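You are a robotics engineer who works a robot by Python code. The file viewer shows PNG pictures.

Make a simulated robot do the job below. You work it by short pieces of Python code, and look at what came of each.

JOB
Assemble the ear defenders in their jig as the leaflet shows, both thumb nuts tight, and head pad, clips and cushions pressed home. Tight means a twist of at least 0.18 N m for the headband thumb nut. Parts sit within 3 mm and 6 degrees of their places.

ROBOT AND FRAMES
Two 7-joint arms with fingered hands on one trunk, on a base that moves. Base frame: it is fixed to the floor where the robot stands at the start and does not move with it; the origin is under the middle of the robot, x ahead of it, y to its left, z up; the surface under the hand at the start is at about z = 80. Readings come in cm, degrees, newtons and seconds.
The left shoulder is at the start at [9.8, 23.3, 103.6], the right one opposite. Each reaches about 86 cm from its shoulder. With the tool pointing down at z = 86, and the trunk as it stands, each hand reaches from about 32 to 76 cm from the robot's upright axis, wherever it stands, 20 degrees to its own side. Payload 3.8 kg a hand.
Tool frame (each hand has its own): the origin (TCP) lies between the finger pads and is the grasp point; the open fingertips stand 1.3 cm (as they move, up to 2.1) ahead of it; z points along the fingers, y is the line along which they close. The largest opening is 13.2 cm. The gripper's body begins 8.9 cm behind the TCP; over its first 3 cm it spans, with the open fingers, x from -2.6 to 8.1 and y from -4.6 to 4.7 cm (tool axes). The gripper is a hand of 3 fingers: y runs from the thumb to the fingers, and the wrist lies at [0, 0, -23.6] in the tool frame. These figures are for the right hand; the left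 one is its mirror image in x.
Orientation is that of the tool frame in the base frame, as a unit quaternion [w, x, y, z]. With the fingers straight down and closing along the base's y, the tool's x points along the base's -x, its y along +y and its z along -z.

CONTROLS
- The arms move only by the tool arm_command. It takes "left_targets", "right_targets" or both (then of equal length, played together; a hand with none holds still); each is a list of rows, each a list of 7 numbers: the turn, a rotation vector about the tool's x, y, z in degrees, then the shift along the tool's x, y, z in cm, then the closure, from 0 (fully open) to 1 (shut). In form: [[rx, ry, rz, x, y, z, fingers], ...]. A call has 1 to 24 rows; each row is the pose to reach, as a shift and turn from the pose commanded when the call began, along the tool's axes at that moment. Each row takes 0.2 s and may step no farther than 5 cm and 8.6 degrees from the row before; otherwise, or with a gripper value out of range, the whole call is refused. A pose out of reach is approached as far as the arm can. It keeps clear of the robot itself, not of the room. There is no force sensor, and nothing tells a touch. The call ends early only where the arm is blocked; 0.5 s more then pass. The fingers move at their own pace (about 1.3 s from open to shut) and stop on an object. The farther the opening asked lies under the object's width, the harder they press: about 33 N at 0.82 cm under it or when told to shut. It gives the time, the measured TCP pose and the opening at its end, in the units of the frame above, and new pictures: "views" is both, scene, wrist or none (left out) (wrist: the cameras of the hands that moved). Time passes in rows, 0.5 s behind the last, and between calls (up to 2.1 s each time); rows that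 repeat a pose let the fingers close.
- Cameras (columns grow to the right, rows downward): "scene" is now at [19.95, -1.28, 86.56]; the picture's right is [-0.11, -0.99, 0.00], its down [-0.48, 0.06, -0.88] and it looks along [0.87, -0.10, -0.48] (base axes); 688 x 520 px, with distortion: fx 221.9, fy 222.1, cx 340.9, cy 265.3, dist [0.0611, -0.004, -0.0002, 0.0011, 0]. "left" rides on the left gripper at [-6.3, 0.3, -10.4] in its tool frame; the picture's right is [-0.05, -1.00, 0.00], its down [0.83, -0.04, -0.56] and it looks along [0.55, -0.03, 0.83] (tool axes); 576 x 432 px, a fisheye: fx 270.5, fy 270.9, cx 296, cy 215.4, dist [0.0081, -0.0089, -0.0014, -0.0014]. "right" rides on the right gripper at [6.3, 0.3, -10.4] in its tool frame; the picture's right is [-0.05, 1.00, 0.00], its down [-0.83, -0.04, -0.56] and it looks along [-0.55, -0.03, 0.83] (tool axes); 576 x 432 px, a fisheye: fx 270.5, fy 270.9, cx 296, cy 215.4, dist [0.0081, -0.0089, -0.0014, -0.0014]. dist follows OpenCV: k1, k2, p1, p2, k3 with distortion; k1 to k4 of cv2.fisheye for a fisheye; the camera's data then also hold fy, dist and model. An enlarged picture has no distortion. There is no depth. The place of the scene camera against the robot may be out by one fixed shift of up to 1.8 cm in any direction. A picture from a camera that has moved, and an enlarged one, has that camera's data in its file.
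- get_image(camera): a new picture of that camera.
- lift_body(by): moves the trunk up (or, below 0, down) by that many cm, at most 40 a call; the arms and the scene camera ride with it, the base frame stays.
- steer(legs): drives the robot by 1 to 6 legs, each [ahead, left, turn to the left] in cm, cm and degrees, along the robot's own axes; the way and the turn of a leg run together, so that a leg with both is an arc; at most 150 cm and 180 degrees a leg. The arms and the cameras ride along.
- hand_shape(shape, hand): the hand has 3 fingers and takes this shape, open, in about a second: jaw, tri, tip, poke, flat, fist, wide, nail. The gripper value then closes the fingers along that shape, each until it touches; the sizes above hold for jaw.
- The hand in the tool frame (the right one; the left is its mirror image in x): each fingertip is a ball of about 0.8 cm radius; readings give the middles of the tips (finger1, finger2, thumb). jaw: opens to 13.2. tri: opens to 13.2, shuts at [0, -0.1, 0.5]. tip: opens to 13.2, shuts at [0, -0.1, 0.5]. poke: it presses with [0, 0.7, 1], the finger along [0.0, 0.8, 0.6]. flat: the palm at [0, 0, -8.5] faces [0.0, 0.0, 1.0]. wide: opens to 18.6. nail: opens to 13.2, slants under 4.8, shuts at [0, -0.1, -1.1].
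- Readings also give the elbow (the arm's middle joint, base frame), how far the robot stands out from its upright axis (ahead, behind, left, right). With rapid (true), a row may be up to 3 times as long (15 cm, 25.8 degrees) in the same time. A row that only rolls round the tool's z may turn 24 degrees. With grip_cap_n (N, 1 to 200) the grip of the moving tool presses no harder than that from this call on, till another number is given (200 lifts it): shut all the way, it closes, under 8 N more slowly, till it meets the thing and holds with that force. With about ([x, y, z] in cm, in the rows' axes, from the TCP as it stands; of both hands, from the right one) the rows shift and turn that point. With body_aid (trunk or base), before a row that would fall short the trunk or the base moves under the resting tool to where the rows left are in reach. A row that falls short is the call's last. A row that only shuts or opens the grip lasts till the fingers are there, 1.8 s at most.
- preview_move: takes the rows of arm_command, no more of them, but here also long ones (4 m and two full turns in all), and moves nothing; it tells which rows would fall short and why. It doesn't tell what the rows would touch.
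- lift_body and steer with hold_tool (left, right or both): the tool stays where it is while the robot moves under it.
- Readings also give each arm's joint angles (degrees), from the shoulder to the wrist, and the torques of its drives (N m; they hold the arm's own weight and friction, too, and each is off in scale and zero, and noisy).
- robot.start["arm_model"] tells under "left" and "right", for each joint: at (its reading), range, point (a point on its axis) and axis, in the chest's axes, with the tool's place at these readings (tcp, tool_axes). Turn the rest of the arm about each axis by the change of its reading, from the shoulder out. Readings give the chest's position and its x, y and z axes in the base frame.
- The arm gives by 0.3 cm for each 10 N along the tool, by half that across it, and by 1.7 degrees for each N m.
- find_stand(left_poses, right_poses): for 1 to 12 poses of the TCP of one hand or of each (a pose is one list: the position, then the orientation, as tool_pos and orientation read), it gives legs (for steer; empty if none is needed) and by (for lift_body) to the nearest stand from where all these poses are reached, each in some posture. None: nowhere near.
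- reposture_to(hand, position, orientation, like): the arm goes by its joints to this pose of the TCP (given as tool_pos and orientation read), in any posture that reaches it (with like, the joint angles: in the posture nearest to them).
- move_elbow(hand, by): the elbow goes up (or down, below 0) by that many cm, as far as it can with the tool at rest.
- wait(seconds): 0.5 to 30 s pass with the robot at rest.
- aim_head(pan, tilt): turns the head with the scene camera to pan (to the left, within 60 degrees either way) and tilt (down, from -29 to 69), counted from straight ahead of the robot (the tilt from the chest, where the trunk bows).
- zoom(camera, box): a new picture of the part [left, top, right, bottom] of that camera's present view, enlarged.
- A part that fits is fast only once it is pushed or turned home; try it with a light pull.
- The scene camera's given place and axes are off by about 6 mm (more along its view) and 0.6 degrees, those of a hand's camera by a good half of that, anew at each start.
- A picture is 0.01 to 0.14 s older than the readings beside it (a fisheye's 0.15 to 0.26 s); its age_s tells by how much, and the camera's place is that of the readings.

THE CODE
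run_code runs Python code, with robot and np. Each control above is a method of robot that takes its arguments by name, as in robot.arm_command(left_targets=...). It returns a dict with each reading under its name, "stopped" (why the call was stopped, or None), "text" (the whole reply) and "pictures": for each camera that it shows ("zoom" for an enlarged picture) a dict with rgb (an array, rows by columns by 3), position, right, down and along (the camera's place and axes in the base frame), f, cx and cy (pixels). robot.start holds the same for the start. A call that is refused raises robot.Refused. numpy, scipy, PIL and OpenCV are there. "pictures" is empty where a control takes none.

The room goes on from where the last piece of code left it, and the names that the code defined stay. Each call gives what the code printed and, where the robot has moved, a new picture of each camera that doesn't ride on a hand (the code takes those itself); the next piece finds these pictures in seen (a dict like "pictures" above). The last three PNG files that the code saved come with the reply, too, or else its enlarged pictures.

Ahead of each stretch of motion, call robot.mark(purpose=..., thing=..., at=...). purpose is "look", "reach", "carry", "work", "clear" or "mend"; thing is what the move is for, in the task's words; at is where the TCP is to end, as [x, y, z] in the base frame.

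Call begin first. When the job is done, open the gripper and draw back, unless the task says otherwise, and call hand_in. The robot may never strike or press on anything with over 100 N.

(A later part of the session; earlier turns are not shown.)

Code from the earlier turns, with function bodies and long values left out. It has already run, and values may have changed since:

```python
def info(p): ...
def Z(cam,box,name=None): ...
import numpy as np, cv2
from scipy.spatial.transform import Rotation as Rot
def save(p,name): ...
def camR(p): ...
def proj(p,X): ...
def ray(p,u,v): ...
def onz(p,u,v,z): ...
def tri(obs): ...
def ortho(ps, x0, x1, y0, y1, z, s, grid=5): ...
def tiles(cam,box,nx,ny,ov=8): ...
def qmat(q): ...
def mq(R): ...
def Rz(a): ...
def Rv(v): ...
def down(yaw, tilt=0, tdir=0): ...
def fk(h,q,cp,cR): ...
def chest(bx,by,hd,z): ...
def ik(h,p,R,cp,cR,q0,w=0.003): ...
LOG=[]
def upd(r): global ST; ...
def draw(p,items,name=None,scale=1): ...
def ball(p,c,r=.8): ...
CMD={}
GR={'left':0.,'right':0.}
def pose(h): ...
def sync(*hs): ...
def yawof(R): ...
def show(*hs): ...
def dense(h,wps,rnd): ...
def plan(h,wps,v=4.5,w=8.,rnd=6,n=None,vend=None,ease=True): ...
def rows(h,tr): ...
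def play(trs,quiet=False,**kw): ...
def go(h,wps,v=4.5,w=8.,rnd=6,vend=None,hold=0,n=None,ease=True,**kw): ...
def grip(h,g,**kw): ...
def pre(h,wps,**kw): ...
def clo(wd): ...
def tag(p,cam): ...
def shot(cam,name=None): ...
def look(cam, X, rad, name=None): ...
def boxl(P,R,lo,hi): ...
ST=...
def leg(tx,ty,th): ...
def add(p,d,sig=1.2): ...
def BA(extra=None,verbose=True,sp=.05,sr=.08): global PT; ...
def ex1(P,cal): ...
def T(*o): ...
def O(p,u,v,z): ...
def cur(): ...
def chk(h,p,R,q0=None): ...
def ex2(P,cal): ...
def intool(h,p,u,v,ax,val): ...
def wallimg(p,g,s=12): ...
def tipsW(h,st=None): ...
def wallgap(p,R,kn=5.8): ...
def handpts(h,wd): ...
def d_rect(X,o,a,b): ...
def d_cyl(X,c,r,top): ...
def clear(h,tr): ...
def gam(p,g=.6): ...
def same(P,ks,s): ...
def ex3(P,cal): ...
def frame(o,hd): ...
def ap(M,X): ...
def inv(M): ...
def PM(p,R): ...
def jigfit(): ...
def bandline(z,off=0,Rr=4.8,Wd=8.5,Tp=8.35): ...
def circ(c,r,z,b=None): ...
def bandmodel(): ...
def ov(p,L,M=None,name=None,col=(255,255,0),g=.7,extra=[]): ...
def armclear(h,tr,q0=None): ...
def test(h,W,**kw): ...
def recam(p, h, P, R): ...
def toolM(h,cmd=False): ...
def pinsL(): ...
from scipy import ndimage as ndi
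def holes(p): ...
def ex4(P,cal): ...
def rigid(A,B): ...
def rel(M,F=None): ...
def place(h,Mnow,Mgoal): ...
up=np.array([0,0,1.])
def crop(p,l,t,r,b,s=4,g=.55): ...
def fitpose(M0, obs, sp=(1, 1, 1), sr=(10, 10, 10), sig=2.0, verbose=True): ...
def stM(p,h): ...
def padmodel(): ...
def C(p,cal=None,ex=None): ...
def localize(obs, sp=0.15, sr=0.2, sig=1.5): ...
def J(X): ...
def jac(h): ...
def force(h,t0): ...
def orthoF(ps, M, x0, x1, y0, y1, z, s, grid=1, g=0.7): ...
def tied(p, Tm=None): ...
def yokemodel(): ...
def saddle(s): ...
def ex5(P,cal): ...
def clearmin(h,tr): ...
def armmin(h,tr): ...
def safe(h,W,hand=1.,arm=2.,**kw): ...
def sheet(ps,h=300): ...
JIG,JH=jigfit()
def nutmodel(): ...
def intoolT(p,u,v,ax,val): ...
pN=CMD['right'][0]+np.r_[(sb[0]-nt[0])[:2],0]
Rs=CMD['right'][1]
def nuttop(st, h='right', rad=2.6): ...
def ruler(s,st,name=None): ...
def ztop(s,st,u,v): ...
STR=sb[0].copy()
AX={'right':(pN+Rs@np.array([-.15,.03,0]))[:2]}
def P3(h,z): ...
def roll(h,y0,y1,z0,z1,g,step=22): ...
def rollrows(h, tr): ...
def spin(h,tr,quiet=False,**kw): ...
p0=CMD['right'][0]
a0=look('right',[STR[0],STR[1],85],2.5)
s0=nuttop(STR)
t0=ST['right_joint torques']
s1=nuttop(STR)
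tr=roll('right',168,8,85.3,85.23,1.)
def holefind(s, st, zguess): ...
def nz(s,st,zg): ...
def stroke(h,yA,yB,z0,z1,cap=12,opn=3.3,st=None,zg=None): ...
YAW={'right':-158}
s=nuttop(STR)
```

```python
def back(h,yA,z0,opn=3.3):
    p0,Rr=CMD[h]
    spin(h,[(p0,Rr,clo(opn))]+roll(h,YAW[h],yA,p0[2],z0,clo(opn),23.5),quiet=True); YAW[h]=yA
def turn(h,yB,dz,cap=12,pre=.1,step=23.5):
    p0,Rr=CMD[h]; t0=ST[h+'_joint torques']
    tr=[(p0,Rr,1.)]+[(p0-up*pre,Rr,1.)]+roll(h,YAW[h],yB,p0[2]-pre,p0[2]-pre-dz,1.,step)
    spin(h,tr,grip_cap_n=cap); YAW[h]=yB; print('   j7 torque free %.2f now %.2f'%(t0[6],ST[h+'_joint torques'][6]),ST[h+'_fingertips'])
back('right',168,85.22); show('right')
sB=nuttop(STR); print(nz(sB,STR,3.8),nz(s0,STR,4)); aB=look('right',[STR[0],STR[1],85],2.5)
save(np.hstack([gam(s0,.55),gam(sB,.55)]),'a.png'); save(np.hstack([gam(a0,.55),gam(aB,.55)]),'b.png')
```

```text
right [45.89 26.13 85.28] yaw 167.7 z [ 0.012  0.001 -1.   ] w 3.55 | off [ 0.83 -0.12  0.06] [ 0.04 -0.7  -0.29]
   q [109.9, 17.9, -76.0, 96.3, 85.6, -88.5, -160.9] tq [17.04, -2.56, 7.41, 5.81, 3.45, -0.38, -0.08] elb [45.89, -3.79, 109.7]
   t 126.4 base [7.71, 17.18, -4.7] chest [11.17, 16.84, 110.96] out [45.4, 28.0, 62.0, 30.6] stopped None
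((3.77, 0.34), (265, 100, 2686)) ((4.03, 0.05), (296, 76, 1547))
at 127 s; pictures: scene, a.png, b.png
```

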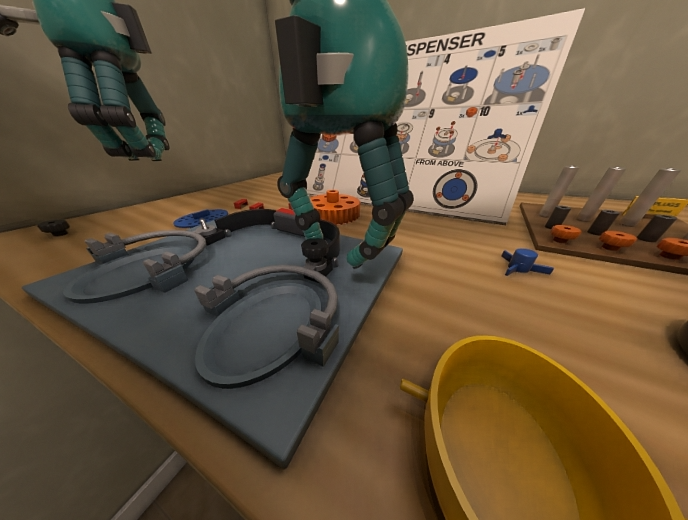

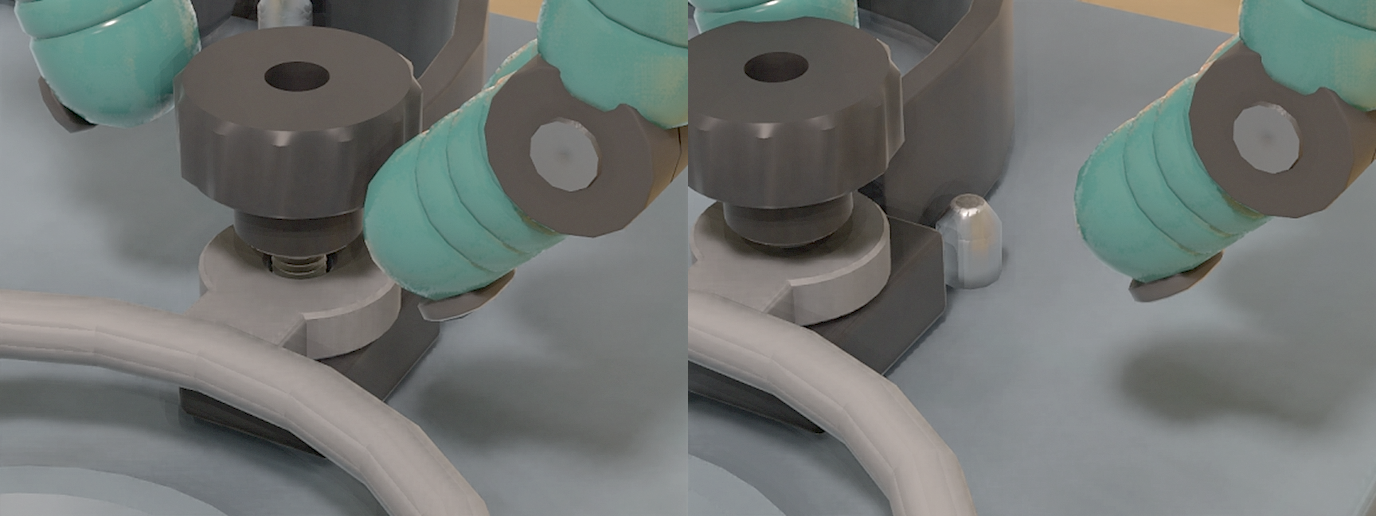

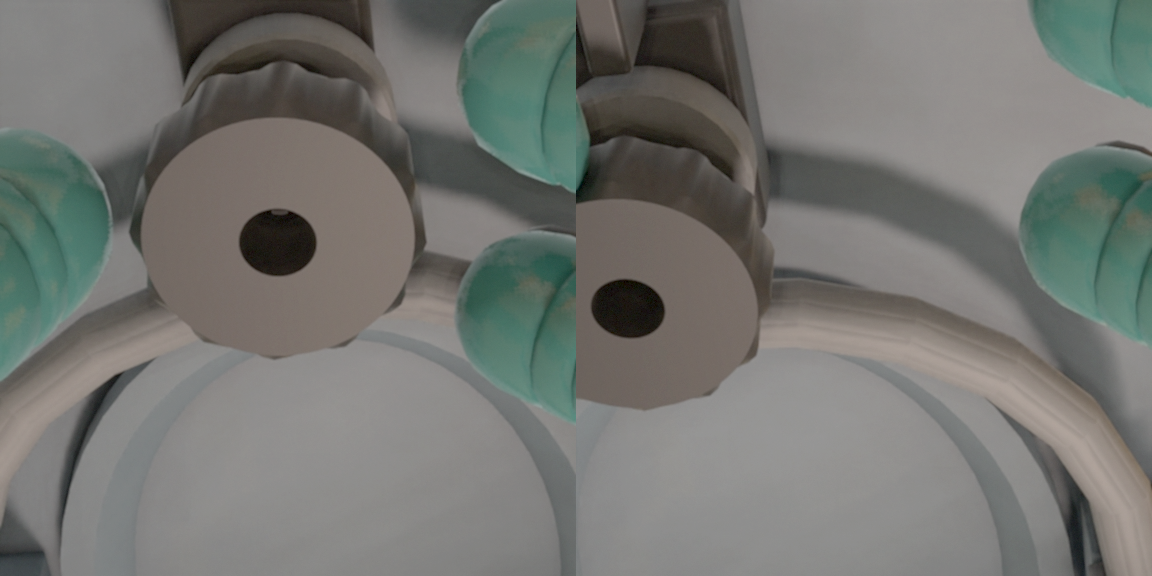

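```python
print(ST['text'])
a=shot('right','a.png'); b=look('scene',ap(JIG,[-2,1,1.5]),13,'b.png'); JSm=b
c=look('left',ap(JIG,[-2,0,1.5]),13,'c.png'); JLm=c
```

```text
t: 126.4
left_tool_pos: [50.29, 54.06, 89.82]
left_orientation: [0.002, 0.886, -0.463, 0.0]
left_gripper_width: 1.89
left_shape: nail
left_fingertips: [[-1.23, 1.66, -1.1], [1.19, 1.77, -1.04], [-0.01, -1.92, -1.18]]
left_joint angles: [89.5, 108.8, -72.5, 121.3, -78.7, 76.3, 73.9]
left_joint torques: [5.98, 6.19, 6.99, -1.45, -0.02, -0.03, -0.16]
left_elbow: [25.69, 70.15, 120.05]
right_tool_pos: [45.89, 26.13, 85.28]
right_orientation: [-0.001, 0.994, -0.107, 0.006]
right_gripper_width: 3.55
right_shape: jaw
right_fingertips: [[1.19, 2.46, 0.5], [-1.18, 2.45, 0.49], [-0.02, -3.11, 0.45]]
right_joint angles: [109.9, 17.9, -76.0, 96.3, 85.6, -88.5, -160.9]
right_joint torques: [17.04, -2.56, 7.41, 5.81, 3.45, -0.38, -0.08]
right_elbow: [45.89, -3.79, 109.7]
right joints allow a turn about the tool's z of: [340.0, -10.0]
trunk travel left (down, up): [-40.8, 7.4]
robot x, y, heading: [7.71, 17.18, -4.7]
stands out: [45.4, 28.0, 62.0, 30.6]
chest position: [11.17, 16.84, 110.96]
chest axes: [[0.9192, -0.0748, -0.3867], [0.0809, 0.9967, -0.0005], [0.3855, -0.0308, 0.9222]]
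head pan, tilt: [25.1, 32.1]
at 127 s; pictures: a.png, b.png, c.png
```

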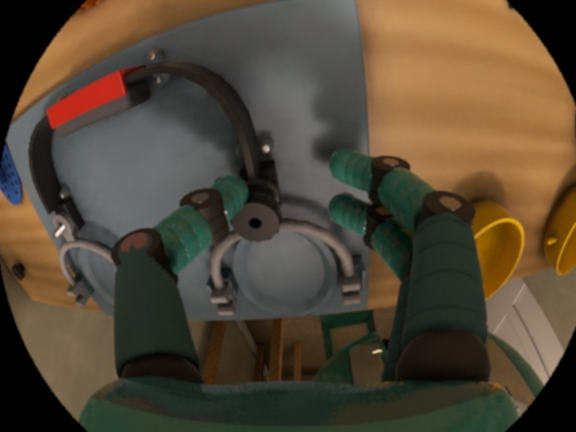

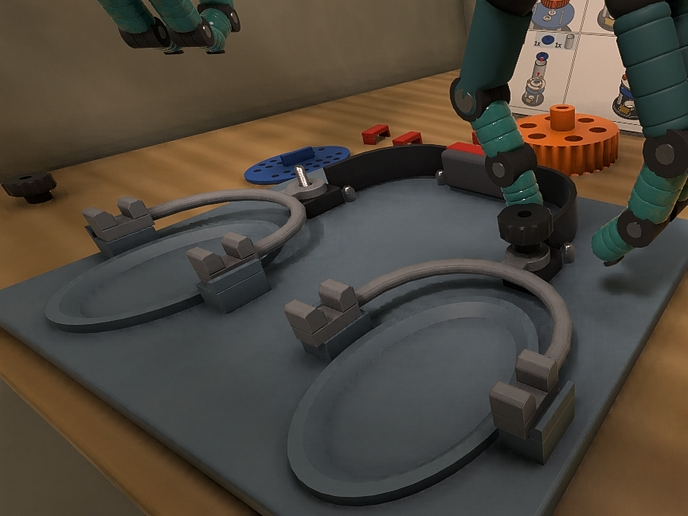

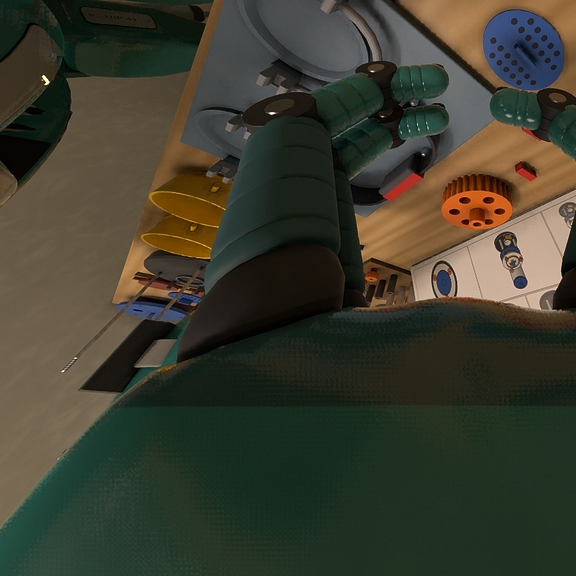

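```python
JIG0=JIG.copy()
JP={k:ap(inv(JIG0),PT[k]) for k in['pLi','pLo','pRi','pRo','tLf','tLn','tRf','tRn','cFL','cFR','cNR','sA','sB','sLe','sLf','sOb']}
Rm=shot('right'); r1=look('right',[46.5,28.3,83.5],3.5); s1=look('scene',[46,28.3,83.5],4)
obs=[(JSm,JP['pLi'],(349,188)),(JSm,JP['tLn'],(440,173)),(JSm,JP['pRo'],(569,246)),(JSm,JP['sA'],(327,341)),(JSm,JP['sB'],(369,314))]
Jn=fitpose(JIG0,obs,sp=(4,4,.01),sr=(.01,.01,10)); print(rel(Jn,JIG0))
print('tips in jig frame',[ap(inv(Jn),t).round(2) for t in tipsW('right')],'nut',ap(inv(Jn),O(sB,88,67,JIG[2,3]+3.85)))
save(np.hstack([gam(r1,.55)[:516],gam(s1,.55)]),'a.png')
```

```text
fit [-0.54  1.88 -0.   -0.    0.    1.31] +- [0.06 0.07 0.01 0.01 0.01 0.36] res [1.4 2.3 1.5 2.8 1.5]
(array([-0.54,  1.88, -0.  ]), array([-0.  ,  0.  ,  1.31]))
tips in jig frame [array([  2.43, -12.94,   3.81]), array([  0.08, -12.69,   3.79]), array([ 1.77, -7.27,  3.86])] nut [-0.04460997 -8.24524007  3.85071473]
at 127 s; pictures: a.png
```

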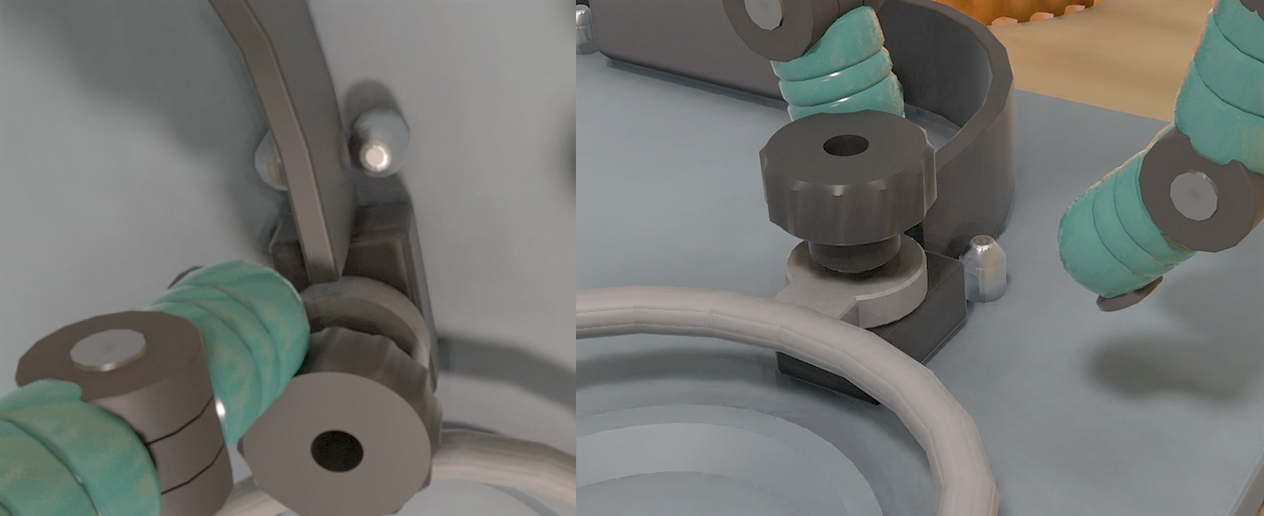

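```python
robot.mark(purpose='mend',thing='thumb nut',at=[44.6,28.1,85.6])
p0,Rr=CMD['right']; newst=ap(Jn,[.15,-8.55,0]); dS=(newst-STR); dS[2]=0; print(dS)
AX['right']=AX['right']+dS[:2]
go('right',[(p0+[.7,.9,.1],Rr),(P3('right',85.8),Rr)],v=.6,rnd=.4,ease=False,hold=2)
s=look('scene',ap(Jn,[-2,-2,1.5]),11); sa=look('scene',ap(Jn,[3,-7,2]),4.5); a=look('right',ap(Jn,[.15,-8.5,3.3]),3)
save(np.hstack([gam(s),gam(sa,.6)]),'a.png'); save(gam(a,.6),'b.png'); JSm=s
```

```text
[-0.06216654  1.95467508  0.        ]
right [44.9  28.16 85.62] yaw 168.3 z [ 0.006 -0.001 -1.   ] w 3.28 | off [-0.09 -0.04 -0.18] [-0.04 -0.34  0.29]
   q [110.9, 14.5, -75.5, 93.1, 86.3, -89.1, -161.0] tq [18.32, 1.85, 8.12, 0.99, -0.03, 0.06, 0.2] elb [45.96, -1.89, 109.9]
   t 128.3 base [7.69, 17.17, -4.7] chest [11.1, 16.84, 110.89] out [45.2, 28.0, 61.9, 30.9] stopped None
at 128 s; pictures: scene, a.png, b.png
```

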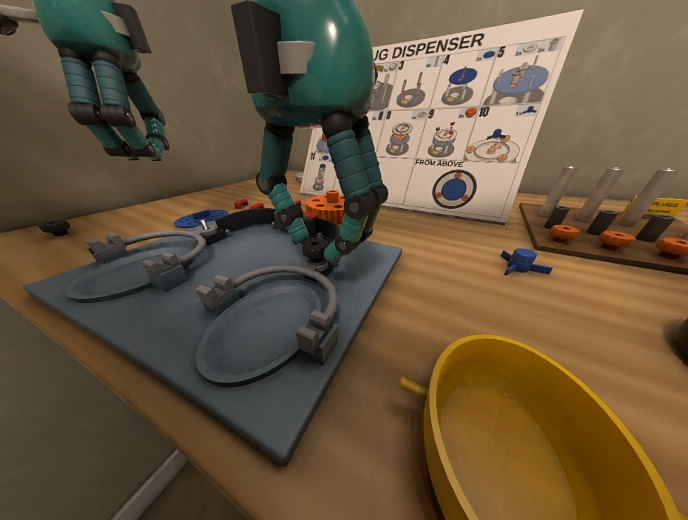

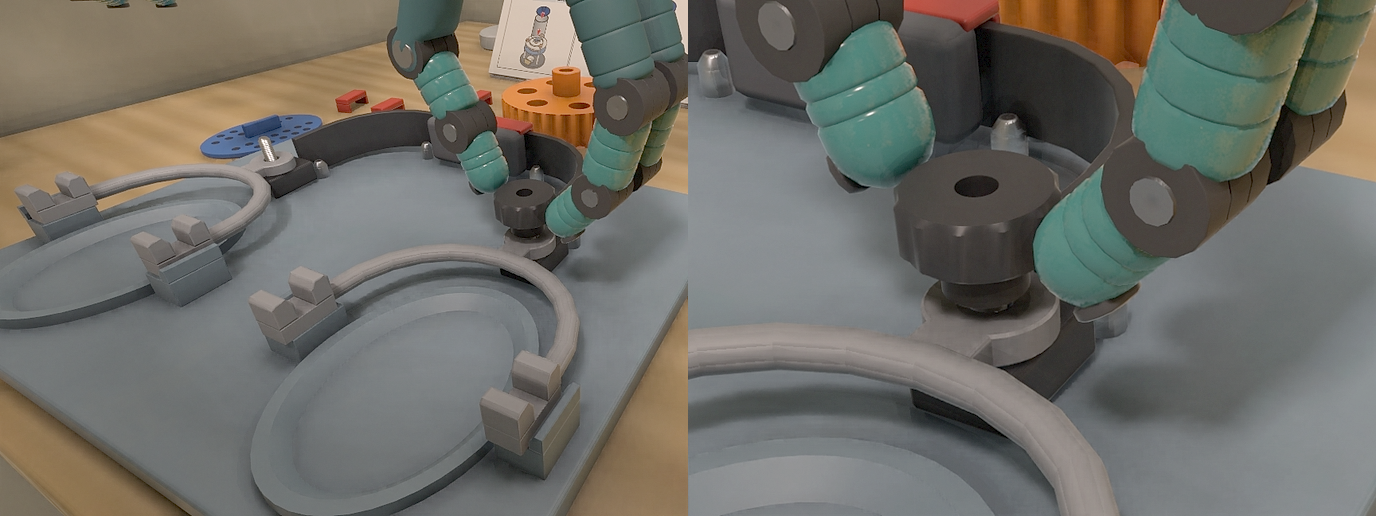

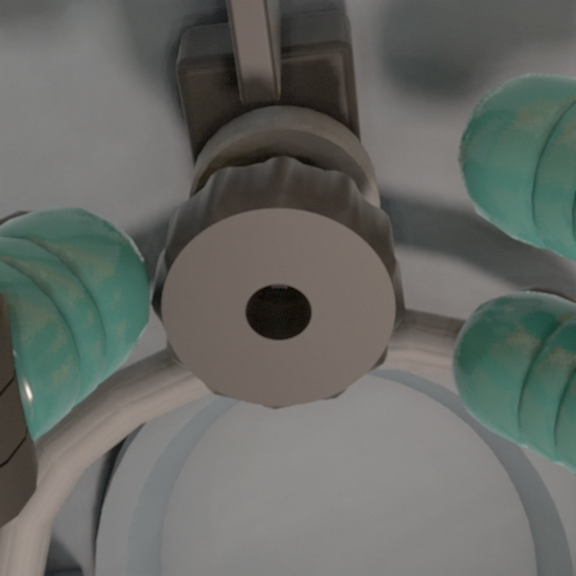

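```python
sb2=look('scene',ap(Jn,[-7.6,-3.6,1.2]),2.6); sb3=look('scene',ap(Jn,[2,7.5,1.5]),4); p1=look('right',ap(Jn,[4,-8,1]),5.5); p2=look('right',ap(Jn,JP['cNR']),3)
save(np.hstack([gam(sb2),gam(sb3)]),'a.png'); save(np.hstack([gam(p1),gam(p2)]),'b.png'); Nr=a; Nsa=sa
```

```text
at 128 s; pictures: a.png, b.png
```

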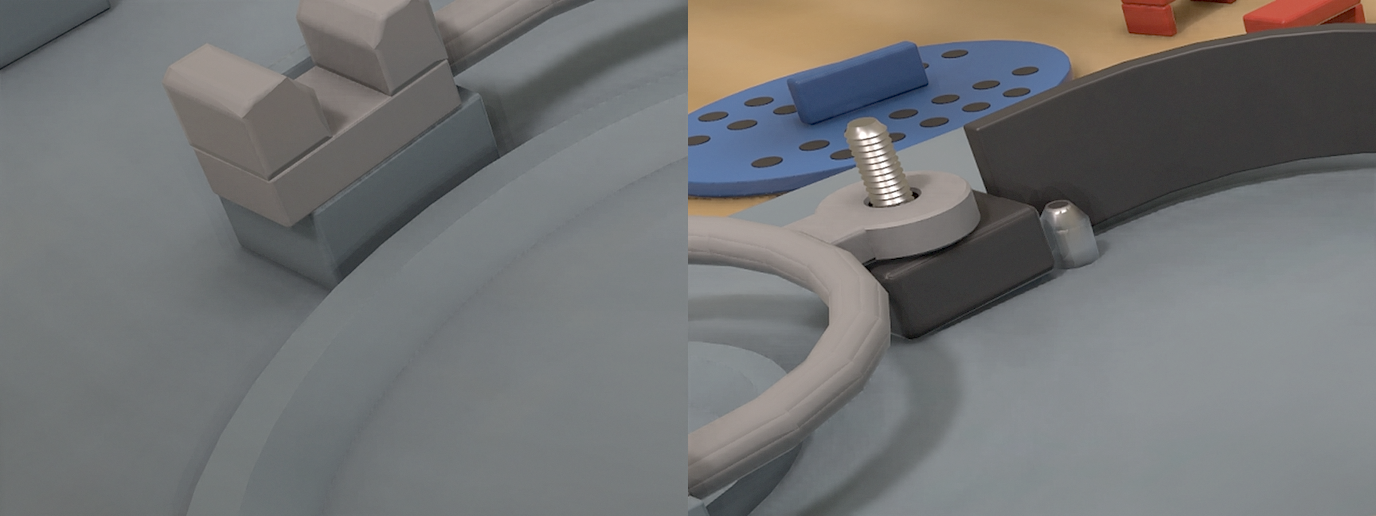

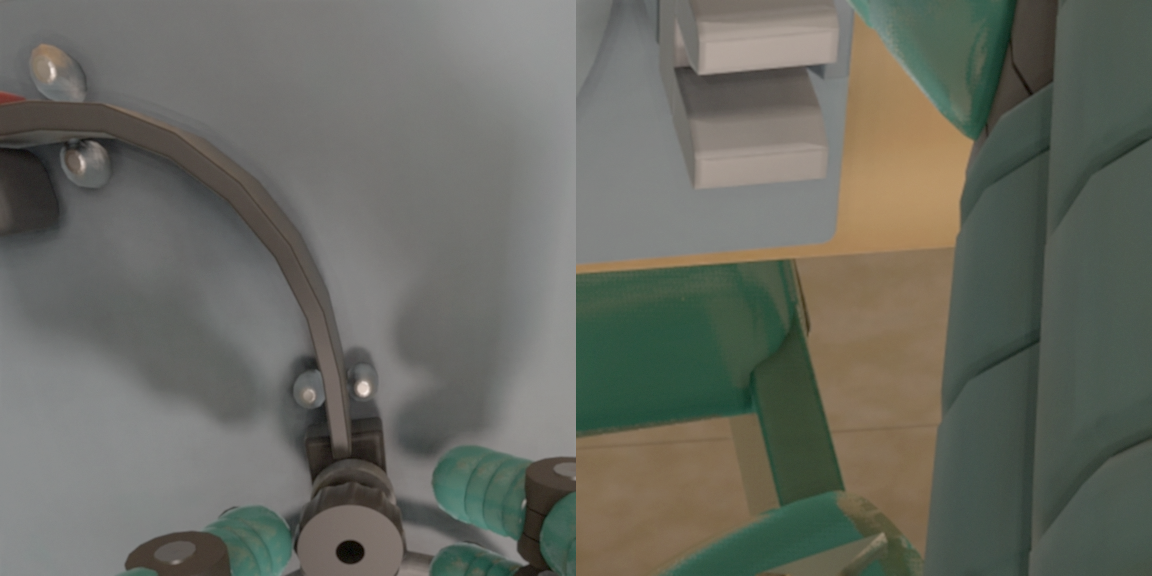

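```python
obs=[(sb2,JP['sA'],(313,214)),(sb2,JP['sB'],(478,95)),(sb3,JP['pLi'],(370,205)),(Nsa,JP['tRn'],(320,118)),(Nsa,JP['tLn'],(24,54))]
Jn=fitpose(Jn,obs,sp=(4,4,.03),sr=(.01,.01,10)); print(rel(Jn,JIG0))
def setjig(M):
    global JIG,JH
    JIG=M.copy(); JH=float(np.degrees(np.arctan2(M[1,0],M[0,0])))
    for k in JP: PT[k]=ap(JIG,JP[k])
setjig(Jn)
localize([(p1,'tRf',(49,67)),(p1,'tRn',(77,159)),(p1,'pRi',(309,394)),(p1,'pRo',(362,387)),(p2,'cNR',(258,241))],sig=2,sp=.25)
nt=T((Nr,279,311),(Nsa,288,186)); print('nut top',J(nt[0]),nt[1],'in tool',intoolT(Nr,279,311,2,CMD['right'][0][2]-.1-nt[0][2]))
c1=look('scene',ap(JIG,[8.3,0,1.5]),6); ov(c1,bandmodel()[:3],JIG,'a.png',g=.55,extra=[(l,(255,0,0)) for l in pinsL()])
ov(Nr,[ball(C(Nr),t) for t in tipsW('right')],None,'b.png')
```

```text
fit [-0.04  0.08  0.01  0.    0.    0.04] +- [0.03 0.04 0.02 0.01 0.01 0.1 ] res [1.1 1.3 1.6 1.1 0.9]
(array([-0.58,  1.96,  0.01]), array([0.  , 0.  , 1.35]))
loc ('right', 128.3) [-0.35  0.32 -0.22  0.09 -0.08  0.17] res [2.3 0.9 0.8 2.7 0.4]
nut top [-0.22 -8.5   3.98] [0.03, 0.03] in tool [-0.58678802  0.04017799  0.73      ]
at 128 s; pictures: a.png, b.png
```

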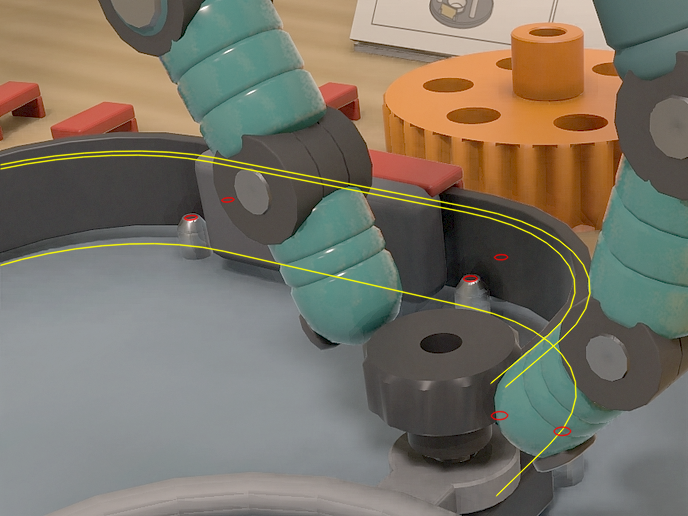

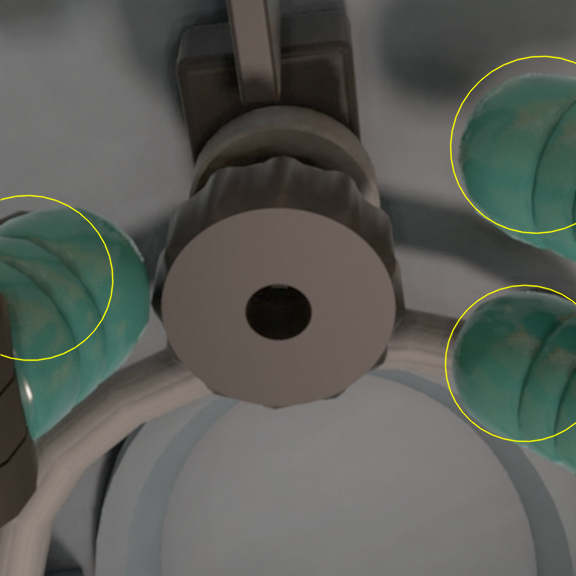

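```python
def tipsC(h): 
    P,R=CMD[h]; return [P+R@np.array(t) for t in ST[h+'_fingertips']]
z=look('scene',CMD['right'][0]-[0,0,.7],4); ov(z,[ball(C(z),t) for t in tipsC('right')],None,'a.png',g=.55); print([t.round(2) for t in tipsC('right')], C(z)['f']/np.linalg.norm(C(z)['position']-CMD['right'][0]))
```

```text
[array([45.65, 25.55, 85.3 ]), array([43.33, 26.05, 85.31]), array([45.57, 30.55, 85.4 ])] 62.22031321006816
at 128 s; pictures: a.png
```

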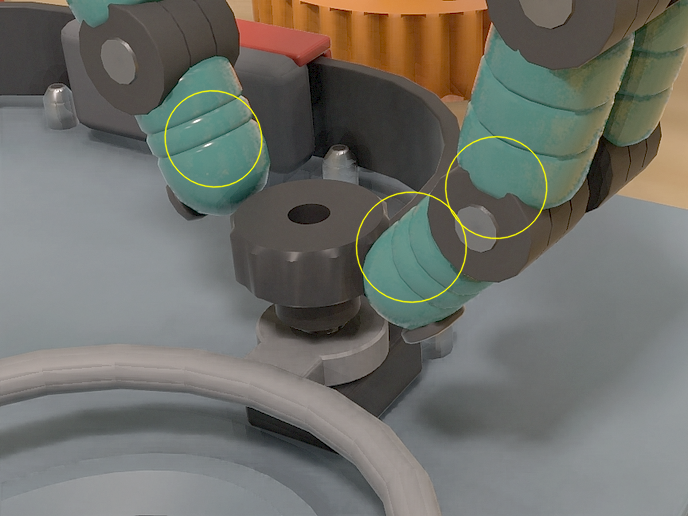

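```python
Rr=CMD['right'][1]; t0=ST['right_joint torques']
play({'right':[(P3('right',85.7),Rr,1.)]*3+[(P3('right',85.6)+[.15,0,0],Rr,1.)]+[(P3('right',85.55)+[.15,0,0],Rr,1.)]},grip_cap_n=12); force('right',t0); print(ST['right_fingertips'])
c1=look('scene',ap(JIG,[6,-3,1.5]),7); ov(c1,bandmodel()[:3],JIG,'a.png',g=.55,extra=[(l,(255,0,0)) for l in pinsL()])
STR=ap(JIG,[.15,-8.55,0]); s=nuttop(STR); print(nz(s,STR,3.85)); save(gam(s,.55),'b.png')
```

```text
right [45.11 28.07 85.4 ] yaw 168.2 z [ 0.006  0.001 -1.   ] w 1.77 | off [-0.03 -0.13 -0.15] [ 0.08 -0.35  0.18]
   q [110.8, 14.6, -75.6, 92.9, 86.2, -88.9, -161.3] tq [18.29, 1.28, 7.72, 0.07, 0.0, -0.05, 0.14] elb [45.64, -1.61, 110.08]
   t 129.8 base [7.69, 17.17, -4.7] chest [11.1, 16.84, 110.89] out [45.2, 28.0, 61.9, 30.9] stopped None
   push on the world ~ [ 0. -0. -1.] N; dtq [-0.03 -0.57 -0.4  -0.92  0.03 -0.11 -0.06]
[[1.15, 1.03, 0.49], [-1.26, 1.64, 0.51], [-0.04, -2.11, 0.37]]
((3.84, 0.14), (293, 94, 1510))
at 130 s; pictures: scene, a.png, b.png
```

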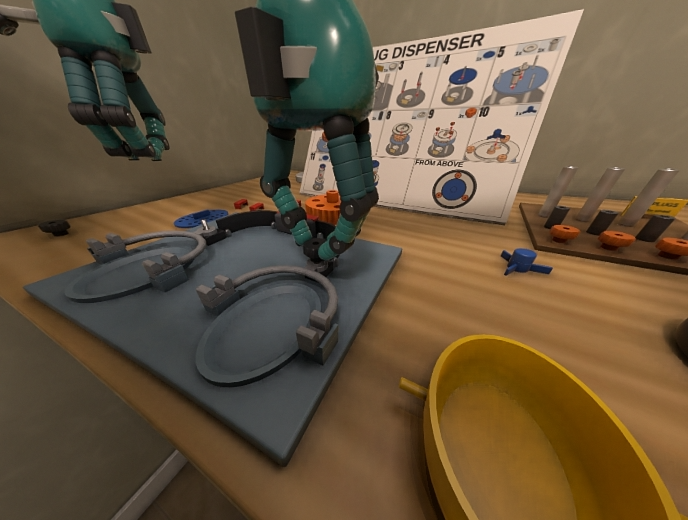

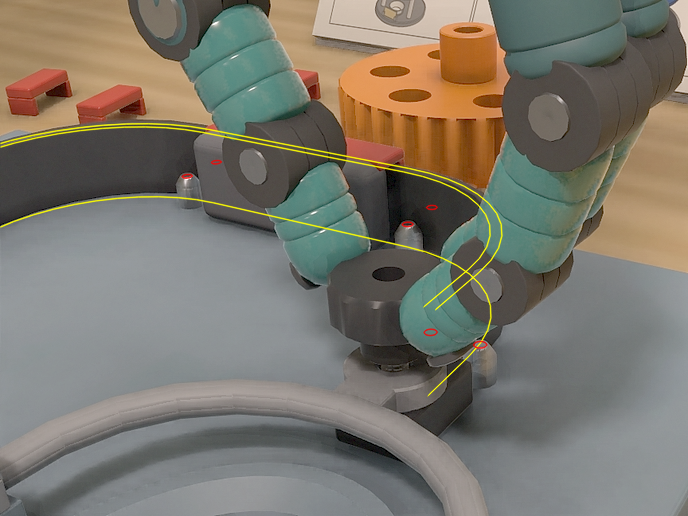

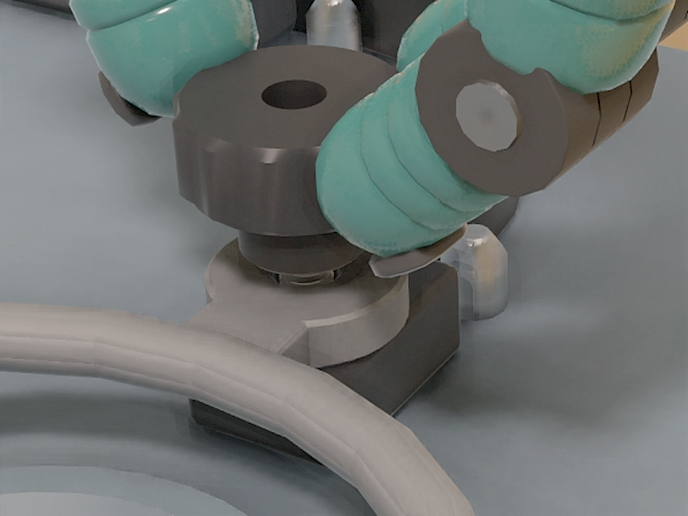

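```python
def circum(h):
    t=np.array(ST[h+'_fingertips'])[:,:2]; A=2*(t[1:]-t[0]); b=(t[1:]**2).sum(1)-(t[0]**2).sum(); c=np.linalg.solve(A,b); return c,np.linalg.norm(t[0]-c)
def close(h,cap):
    p0,Rr=CMD[h]; play({h:[(p0,Rr,1.)]*2},grip_cap_n=cap,quiet=True); c,r_=circum(h); print('   grip centre',c.round(2),'r %.2f'%r_,ST[h+'_fingertips']); return c
def twist(h,yB,dz,e,step=23.5,quiet=False):
    p0,Rr=CMD[h]; e=np.r_[e,0]; ax=p0+Rr@e; y0=YAW[h]; n=int(np.ceil(abs(yB-y0)/step)); tr=[]
    for i in range(1,n+1):
        R=down(y0+(yB-y0)*i/n); tr.append((ax-R@e-up*dz*i/n,R,1.))
    t0=ST[h+'_joint torques'][6]; spin(h,tr,quiet=quiet); YAW[h]=yB; AX[h]=ax[:2]; print('   j7 torque before %.2f now %.2f'%(t0,ST[h+'_joint torques'][6]),'centre',circum(h)[0].round(2))
def back(h,yA,z0,opn=4.,lift=.9):
    p0,Rr=CMD[h]; g=clo(opn); grip(h,g,quiet=True)
    tr=[(P3(h,p0[2]+lift),Rr,g)]+roll(h,YAW[h],yA,p0[2]+lift,z0+lift,g,23.5)+[(P3(h,z0),down(yA),g)]
    spin(h,tr,quiet=True); YAW[h]=yA
robot.mark(purpose='work',thing='thumb nut',at=[44.8,28.4,85.2])
c,_=circum('right'); AX['right']=(CMD['right'][0]+CMD['right'][1]@np.r_[c,0]*.85)[:2]; print(AX)
grip('right',clo(3),quiet=True); play({'right':[(P3('right',85.72),down(168),clo(3))]},quiet=True)
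e=close('right',12); sA_=nuttop(STR)
twist('right',75,.05,e)
s=look('scene',ap(JIG,[1,-8.5,2.6]),3.2); save(np.hstack([gam(sA_,.55),gam(s,.55)]),'a.png')
```

```text
{'right': array([44.81087731, 28.41487785])}
   grip centre [ 0.   -0.03] r 1.94 [[1.21, 1.49, 0.66], [-1.17, 1.52, 0.49], [-0.05, -1.97, 0.36]]
right [44.94 28.22 85.51] yaw 74.9 z [ 0.  0. -1.] w 1.72 | off [ 0.15 -0.23 -0.16] [ 0.    0.   -0.11]
   q [109.7, 13.8, -74.0, 92.8, 85.2, -90.6, -67.9] tq [18.51, 0.89, 7.77, 0.4, -0.45, 0.2, 0.16] elb [45.55, -1.72, 109.06]
   t 134.0 base [7.69, 17.17, -4.7] chest [11.09, 16.84, 110.85] out [45.2, 28.0, 61.9, 31.0] stopped None
   j7 torque before 0.11 now 0.16 centre [-0.08 -0.06]
at 134 s; pictures: scene, a.png
```

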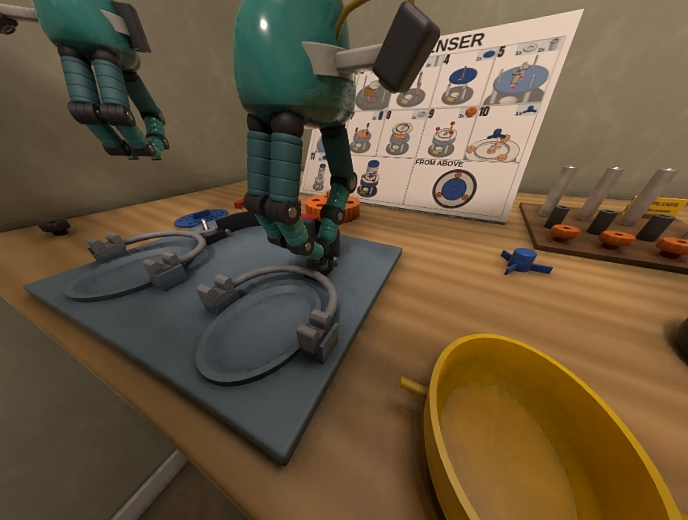

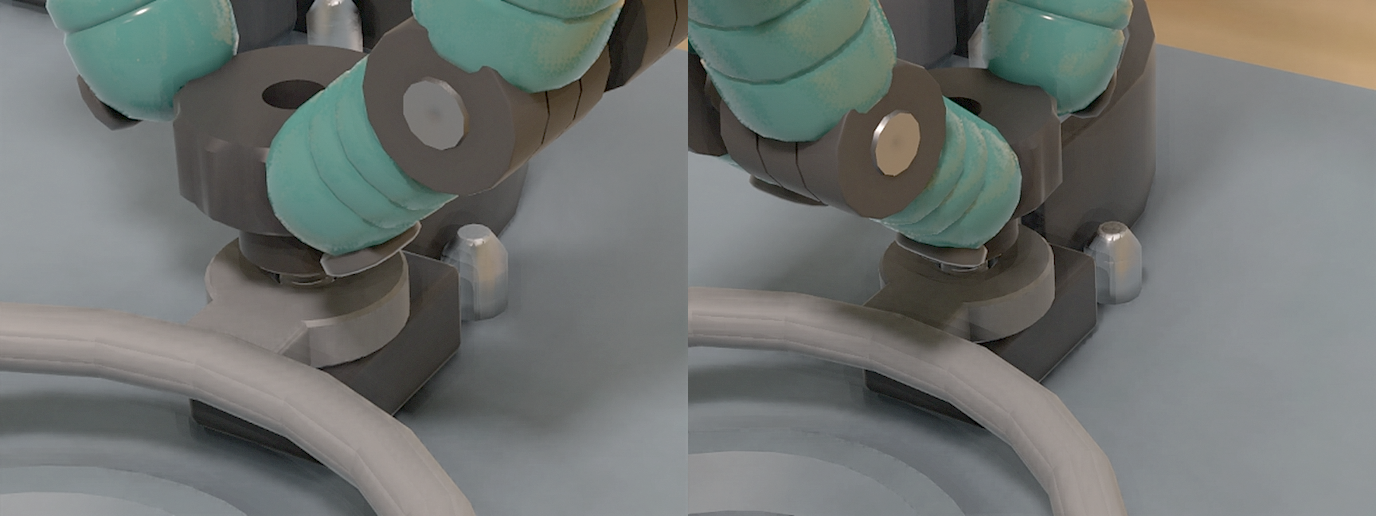

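```python
def jigcheck(name=None,extra_=[]):
    z=look('scene',ap(JIG,[1,STY,2.3]),3.4)
    return ov(z,[],name=name,g=.55,extra=[(l,(255,0,0)) for l in pinsL()]+[(circ(STR,.34,JIG[2,3]+3.46),(255,255,0))]),z
STY=-8.5
twist('right',-158,.08,e); A,z1=jigcheck()
back('right',168,85.68); show('right'); B,z2=jigcheck(); save(np.hstack([A,B]),'a.png'); print(nz(z1,STR,3.7),nz(z2,STR,3.7))
```

```text
right [44.99 28.21 85.48] yaw -157.9 z [-0.005  0.003 -1.   ] w 1.7 | off [ 0.16 -0.21 -0.11] [0.18 0.27 0.15]
   q [101.3, 10.6, -64.7, 92.6, 76.7, -100.7, 163.3] tq [17.86, -0.66, 7.26, 1.69, 0.29, -0.15, 0.15] elb [45.02, -1.33, 104.23]
   t 136.4 base [7.7, 17.17, -4.7] chest [11.11, 16.74, 110.87] out [45.2, 28.0, 61.9, 31.2] stopped None
   j7 torque before 0.16 now 0.15 centre [ 0.01 -0.09]
right [44.91 28.31 85.53] yaw 168.4 z [ 0.004  0.002 -1.   ] w 3.95 | off [ 0.09 -0.13 -0.15] [ 0.09 -0.24  0.41]
   q [110.6, 14.1, -75.0, 92.9, 86.0, -89.5, -161.1] tq [18.83, 0.97, 8.39, 0.64, -0.02, 0.08, 0.15] elb [45.68, -1.52, 109.84]
   t 141.2 base [7.7, 17.17, -4.7] chest [11.17, 16.82, 110.95] out [45.2, 28.0, 61.9, 31.0] stopped None
((3.78, 0.15), (271, 99, 1014)) ((3.78, 0.14), (269, 100, 994))
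at 141 s; pictures: scene, a.png
```

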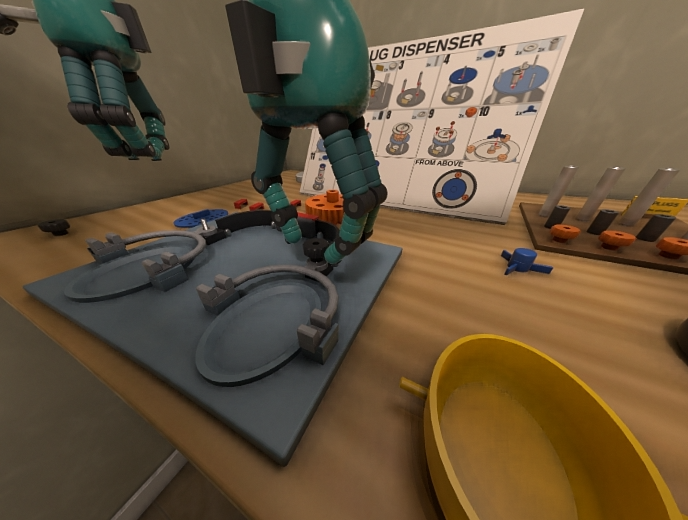

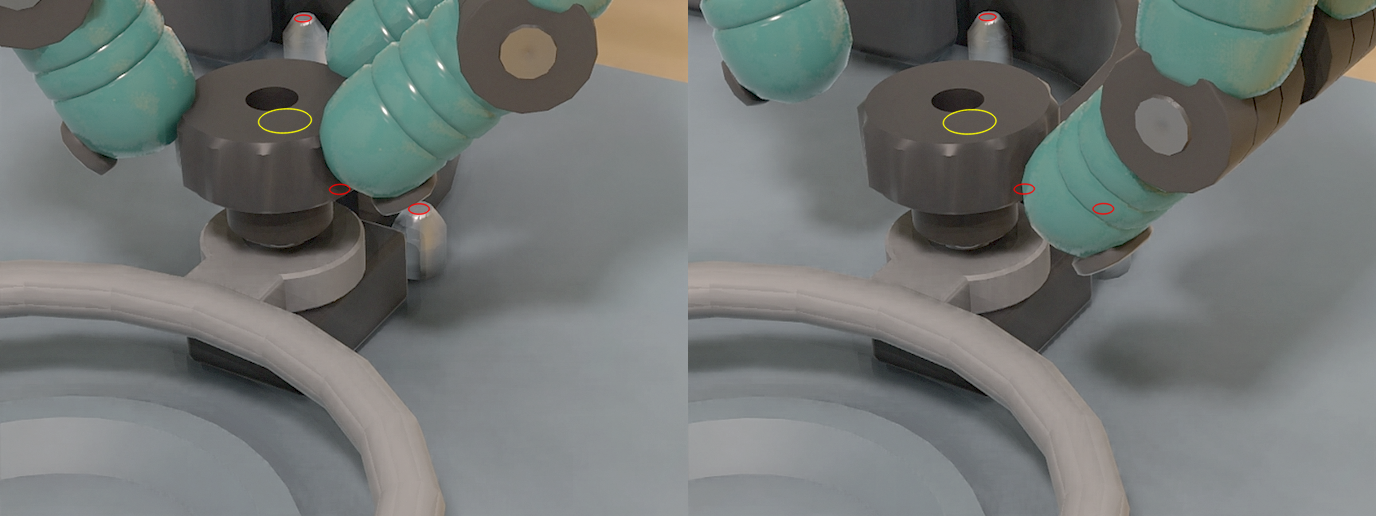

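```python
ims=[]
for k in range(2):
    e=close('right',12); twist('right',-158,.1,e,quiet=True); A,z1=jigcheck(); print(nz(z1,STR,3.65),ST['right_joint torques']); ims.append(A)
    pp=proj(C(z1),PT['tRn']); 
    if k==0: back('right',168,85.66)
save(np.hstack(ims),'a.png'); show('right')
```

```text
grip centre [-0.09  0.11] r 1.87 [[1.16, 1.5, 0.53], [-1.17, 1.63, 0.44], [0.08, -1.75, 0.37]]
   j7 torque before 0.14 now 0.14 centre [-0.08  0.19]
((3.66, 0.12), (270, 105, 1041)) [16.71, -0.27, 6.99, 1.49, 0.16, -0.13, 0.14]
   grip centre [-0.03 -0.1 ] r 1.89 [[1.22, 1.31, 0.46], [-1.23, 1.35, 0.56], [0.02, -1.99, 0.45]]
   j7 torque before 0.12 now 0.19 centre [-0.03 -0.03]
((3.58, 0.17), (267, 114, 1037)) [17.23, -0.29, 7.79, 1.48, -0.39, 0.2, 0.19]
right [44.75 28.3  85.66] yaw -158.0 z [-0.006  0.001 -1.   ] w 1.71 | off [-0.02 -0.08  0.1 ] [0.05 0.36 0.04]
   q [99.7, 9.8, -63.5, 92.5, 75.1, -102.1, 162.8] tq [17.23, -0.29, 7.79, 1.48, -0.39, 0.2, 0.19] elb [44.78, -1.11, 103.76]
   t 155.8 base [7.69, 17.17, -4.7] chest [11.04, 16.79, 110.98] out [45.2, 28.0, 61.9, 31.2] stopped None
at 156 s; pictures: scene, a.png
```

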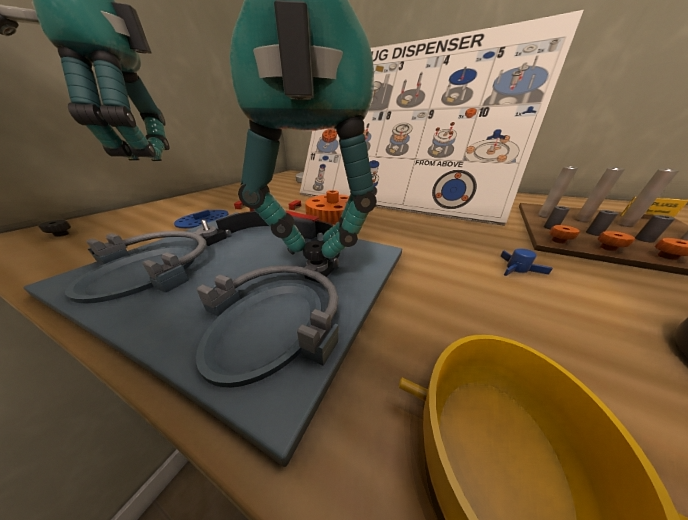

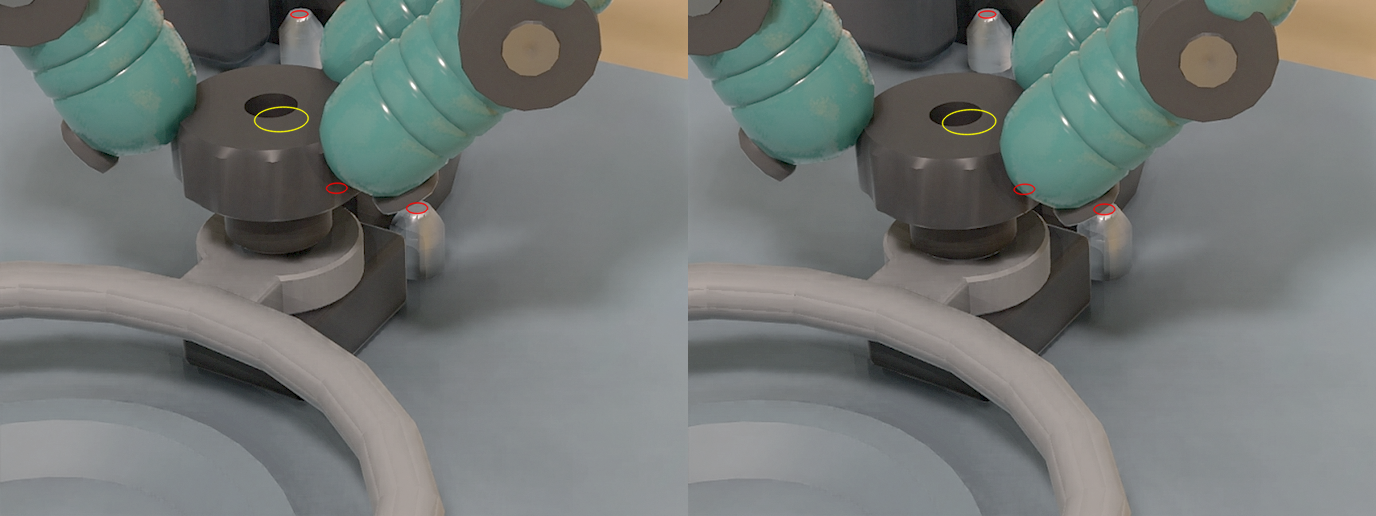

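```python
def lobes(h,st):
    return look(h,[st[0],st[1],JIG[2,3]+3.5],2)
back('right',168,85.62); e=close('right',12); b0=np.mean([s_['right_joint torques'][6] for s_ in LOG[-4:]]); print('bias',b0)
ims=[gam(lobes('right',STR),.55)]
for y in(74,-20,-90,-158):
    twist('right',y,.025,e,quiet=True); ims.append(gam(lobes('right',STR),.55))
    if ST['right_joint torques'][6]-b0>.1: break
show('right'); A,z1=jigcheck('a.png'); print(nz(z1,STR,3.5)); save(np.hstack([cv2.resize(i,(380,380)) for i in ims]),'b.png')
```

```text
grip centre [0.12 0.08] r 1.87 [[1.2, 1.61, 0.46], [-1.19, 1.41, 0.53], [0.01, -1.79, 0.4]]
bias 0.1675
   j7 torque before 0.15 now 0.27 centre [-0.09  0.14]
right [44.87 28.41 85.55] yaw 73.9 z [-0.002 -0.001 -1.   ] w 1.73 | off [-0.05 -0.05 -0.05] [-0.07  0.09 -0.1 ]
   q [108.6, 13.3, -72.6, 92.5, 84.0, -92.2, -67.3] tq [17.86, 0.67, 7.73, 0.28, -0.29, 0.2, 0.27] elb [45.33, -1.17, 108.56]
   t 163.5 base [7.69, 17.17, -4.7] chest [11.17, 16.65, 110.77] out [45.2, 28.0, 61.9, 31.0] stopped None
((3.82, -0.35), (308, 97, 1434))
at 163 s; pictures: scene, a.png, b.png
```

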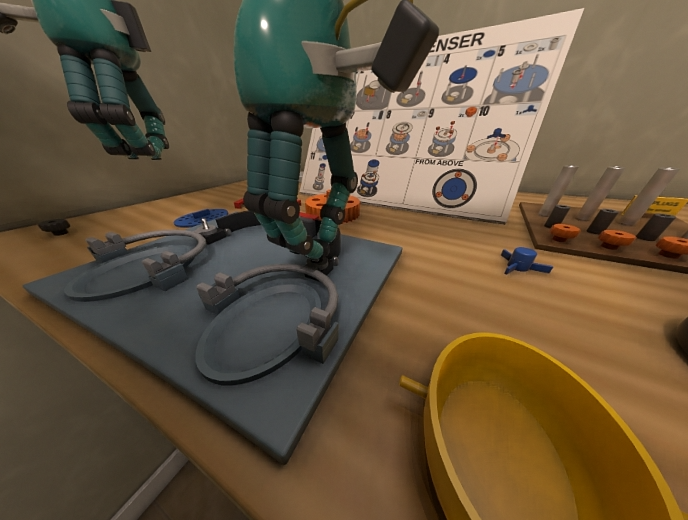

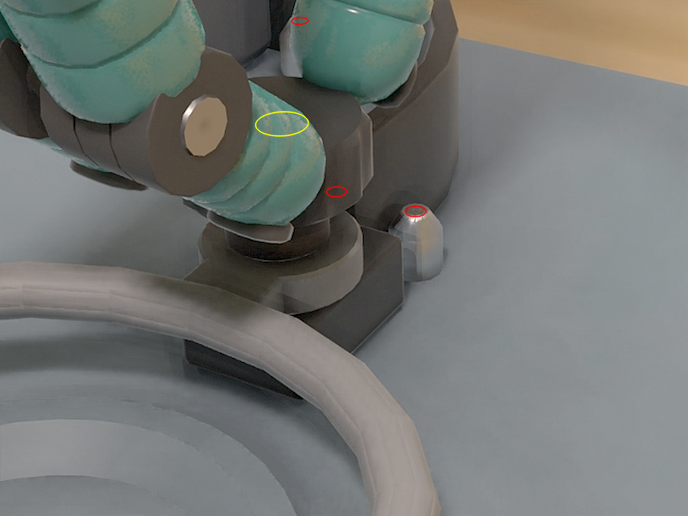

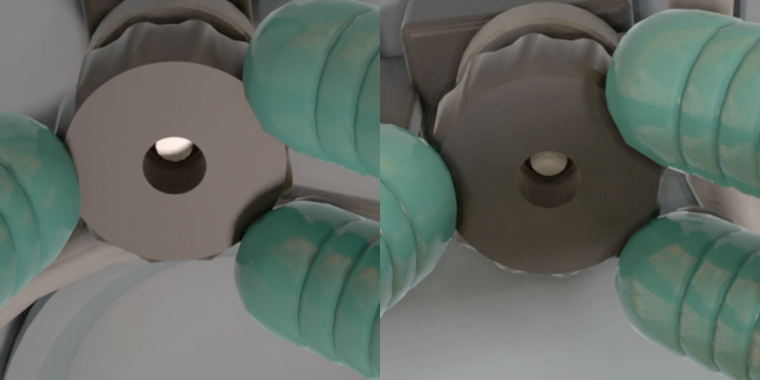

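```python
def regrip_deep(h,y,z,cap=25):
    p0,Rr=CMD[h]; g=clo(3.6); grip(h,g,quiet=True)
    tr=[(P3(h,p0[2]+.4),Rr,g)]+roll(h,YAW[h],y,p0[2]+.4,p0[2]+.4,g,23.5)+[(P3(h,z),down(y),g)]*2
    spin(h,tr,quiet=True); YAW[h]=y; b=ST[h+'_joint torques'][6]; e=close(h,cap); return e,(b+ST[h+'_joint torques'][6])/2
e,b0=regrip_deep('right',48,85.05); print('bias',b0)
ims=[gam(lobes('right',STR),.55)]
for y in(40,32,24,16,8):
    twist('right',y,0,e,quiet=True); ims.append(gam(lobes('right',STR),.55)); print('      yaw read %.1f'%yawof(pose('right')[1]))
    if ST['right_joint torques'][6]-.15>.27: break
show('right'); A,z1=jigcheck('a.png'); save(np.hstack([cv2.resize(i,(300,300)) for i in ims]),'b.png')
```

```text
grip centre [-0.06  0.03] r 1.91 [[1.12, 1.54, 0.55], [-1.12, 1.62, 0.48], [0.0, -1.88, 0.31]]
bias 0.12
   j7 torque before 0.13 now 0.20 centre [0.05 0.07]
      yaw read 40.1
   j7 torque before 0.20 now 0.24 centre [0.05 0.01]
      yaw read 31.9
   j7 torque before 0.24 now 0.23 centre [0.05 0.01]
      yaw read 24.1
   j7 torque before 0.23 now 0.26 centre [0.05 0.01]
      yaw read 16.4
   j7 torque before 0.26 now 0.24 centre [0.05 0.01]
      yaw read 8.1
right [44.79 28.25 84.96] yaw 8.1 z [-0.002 -0.    -1.   ] w 1.98 | off [ 0.02 -0.13 -0.09] [-0.01  0.11  0.15]
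   q [105.5, 12.4, -70.7, 92.5, 81.1, -94.4, -1.7] tq [18.76, -0.46, 9.32, 1.19, -0.01, 0.54, 0.24] elb [45.34, -1.79, 106.66]
   t 170.2 base [7.69, 17.17, -4.8] chest [11.16, 16.74, 110.95] out [45.2, 28.0, 61.9, 31.1] stopped None
at 170 s; pictures: scene, a.png, b.png
```

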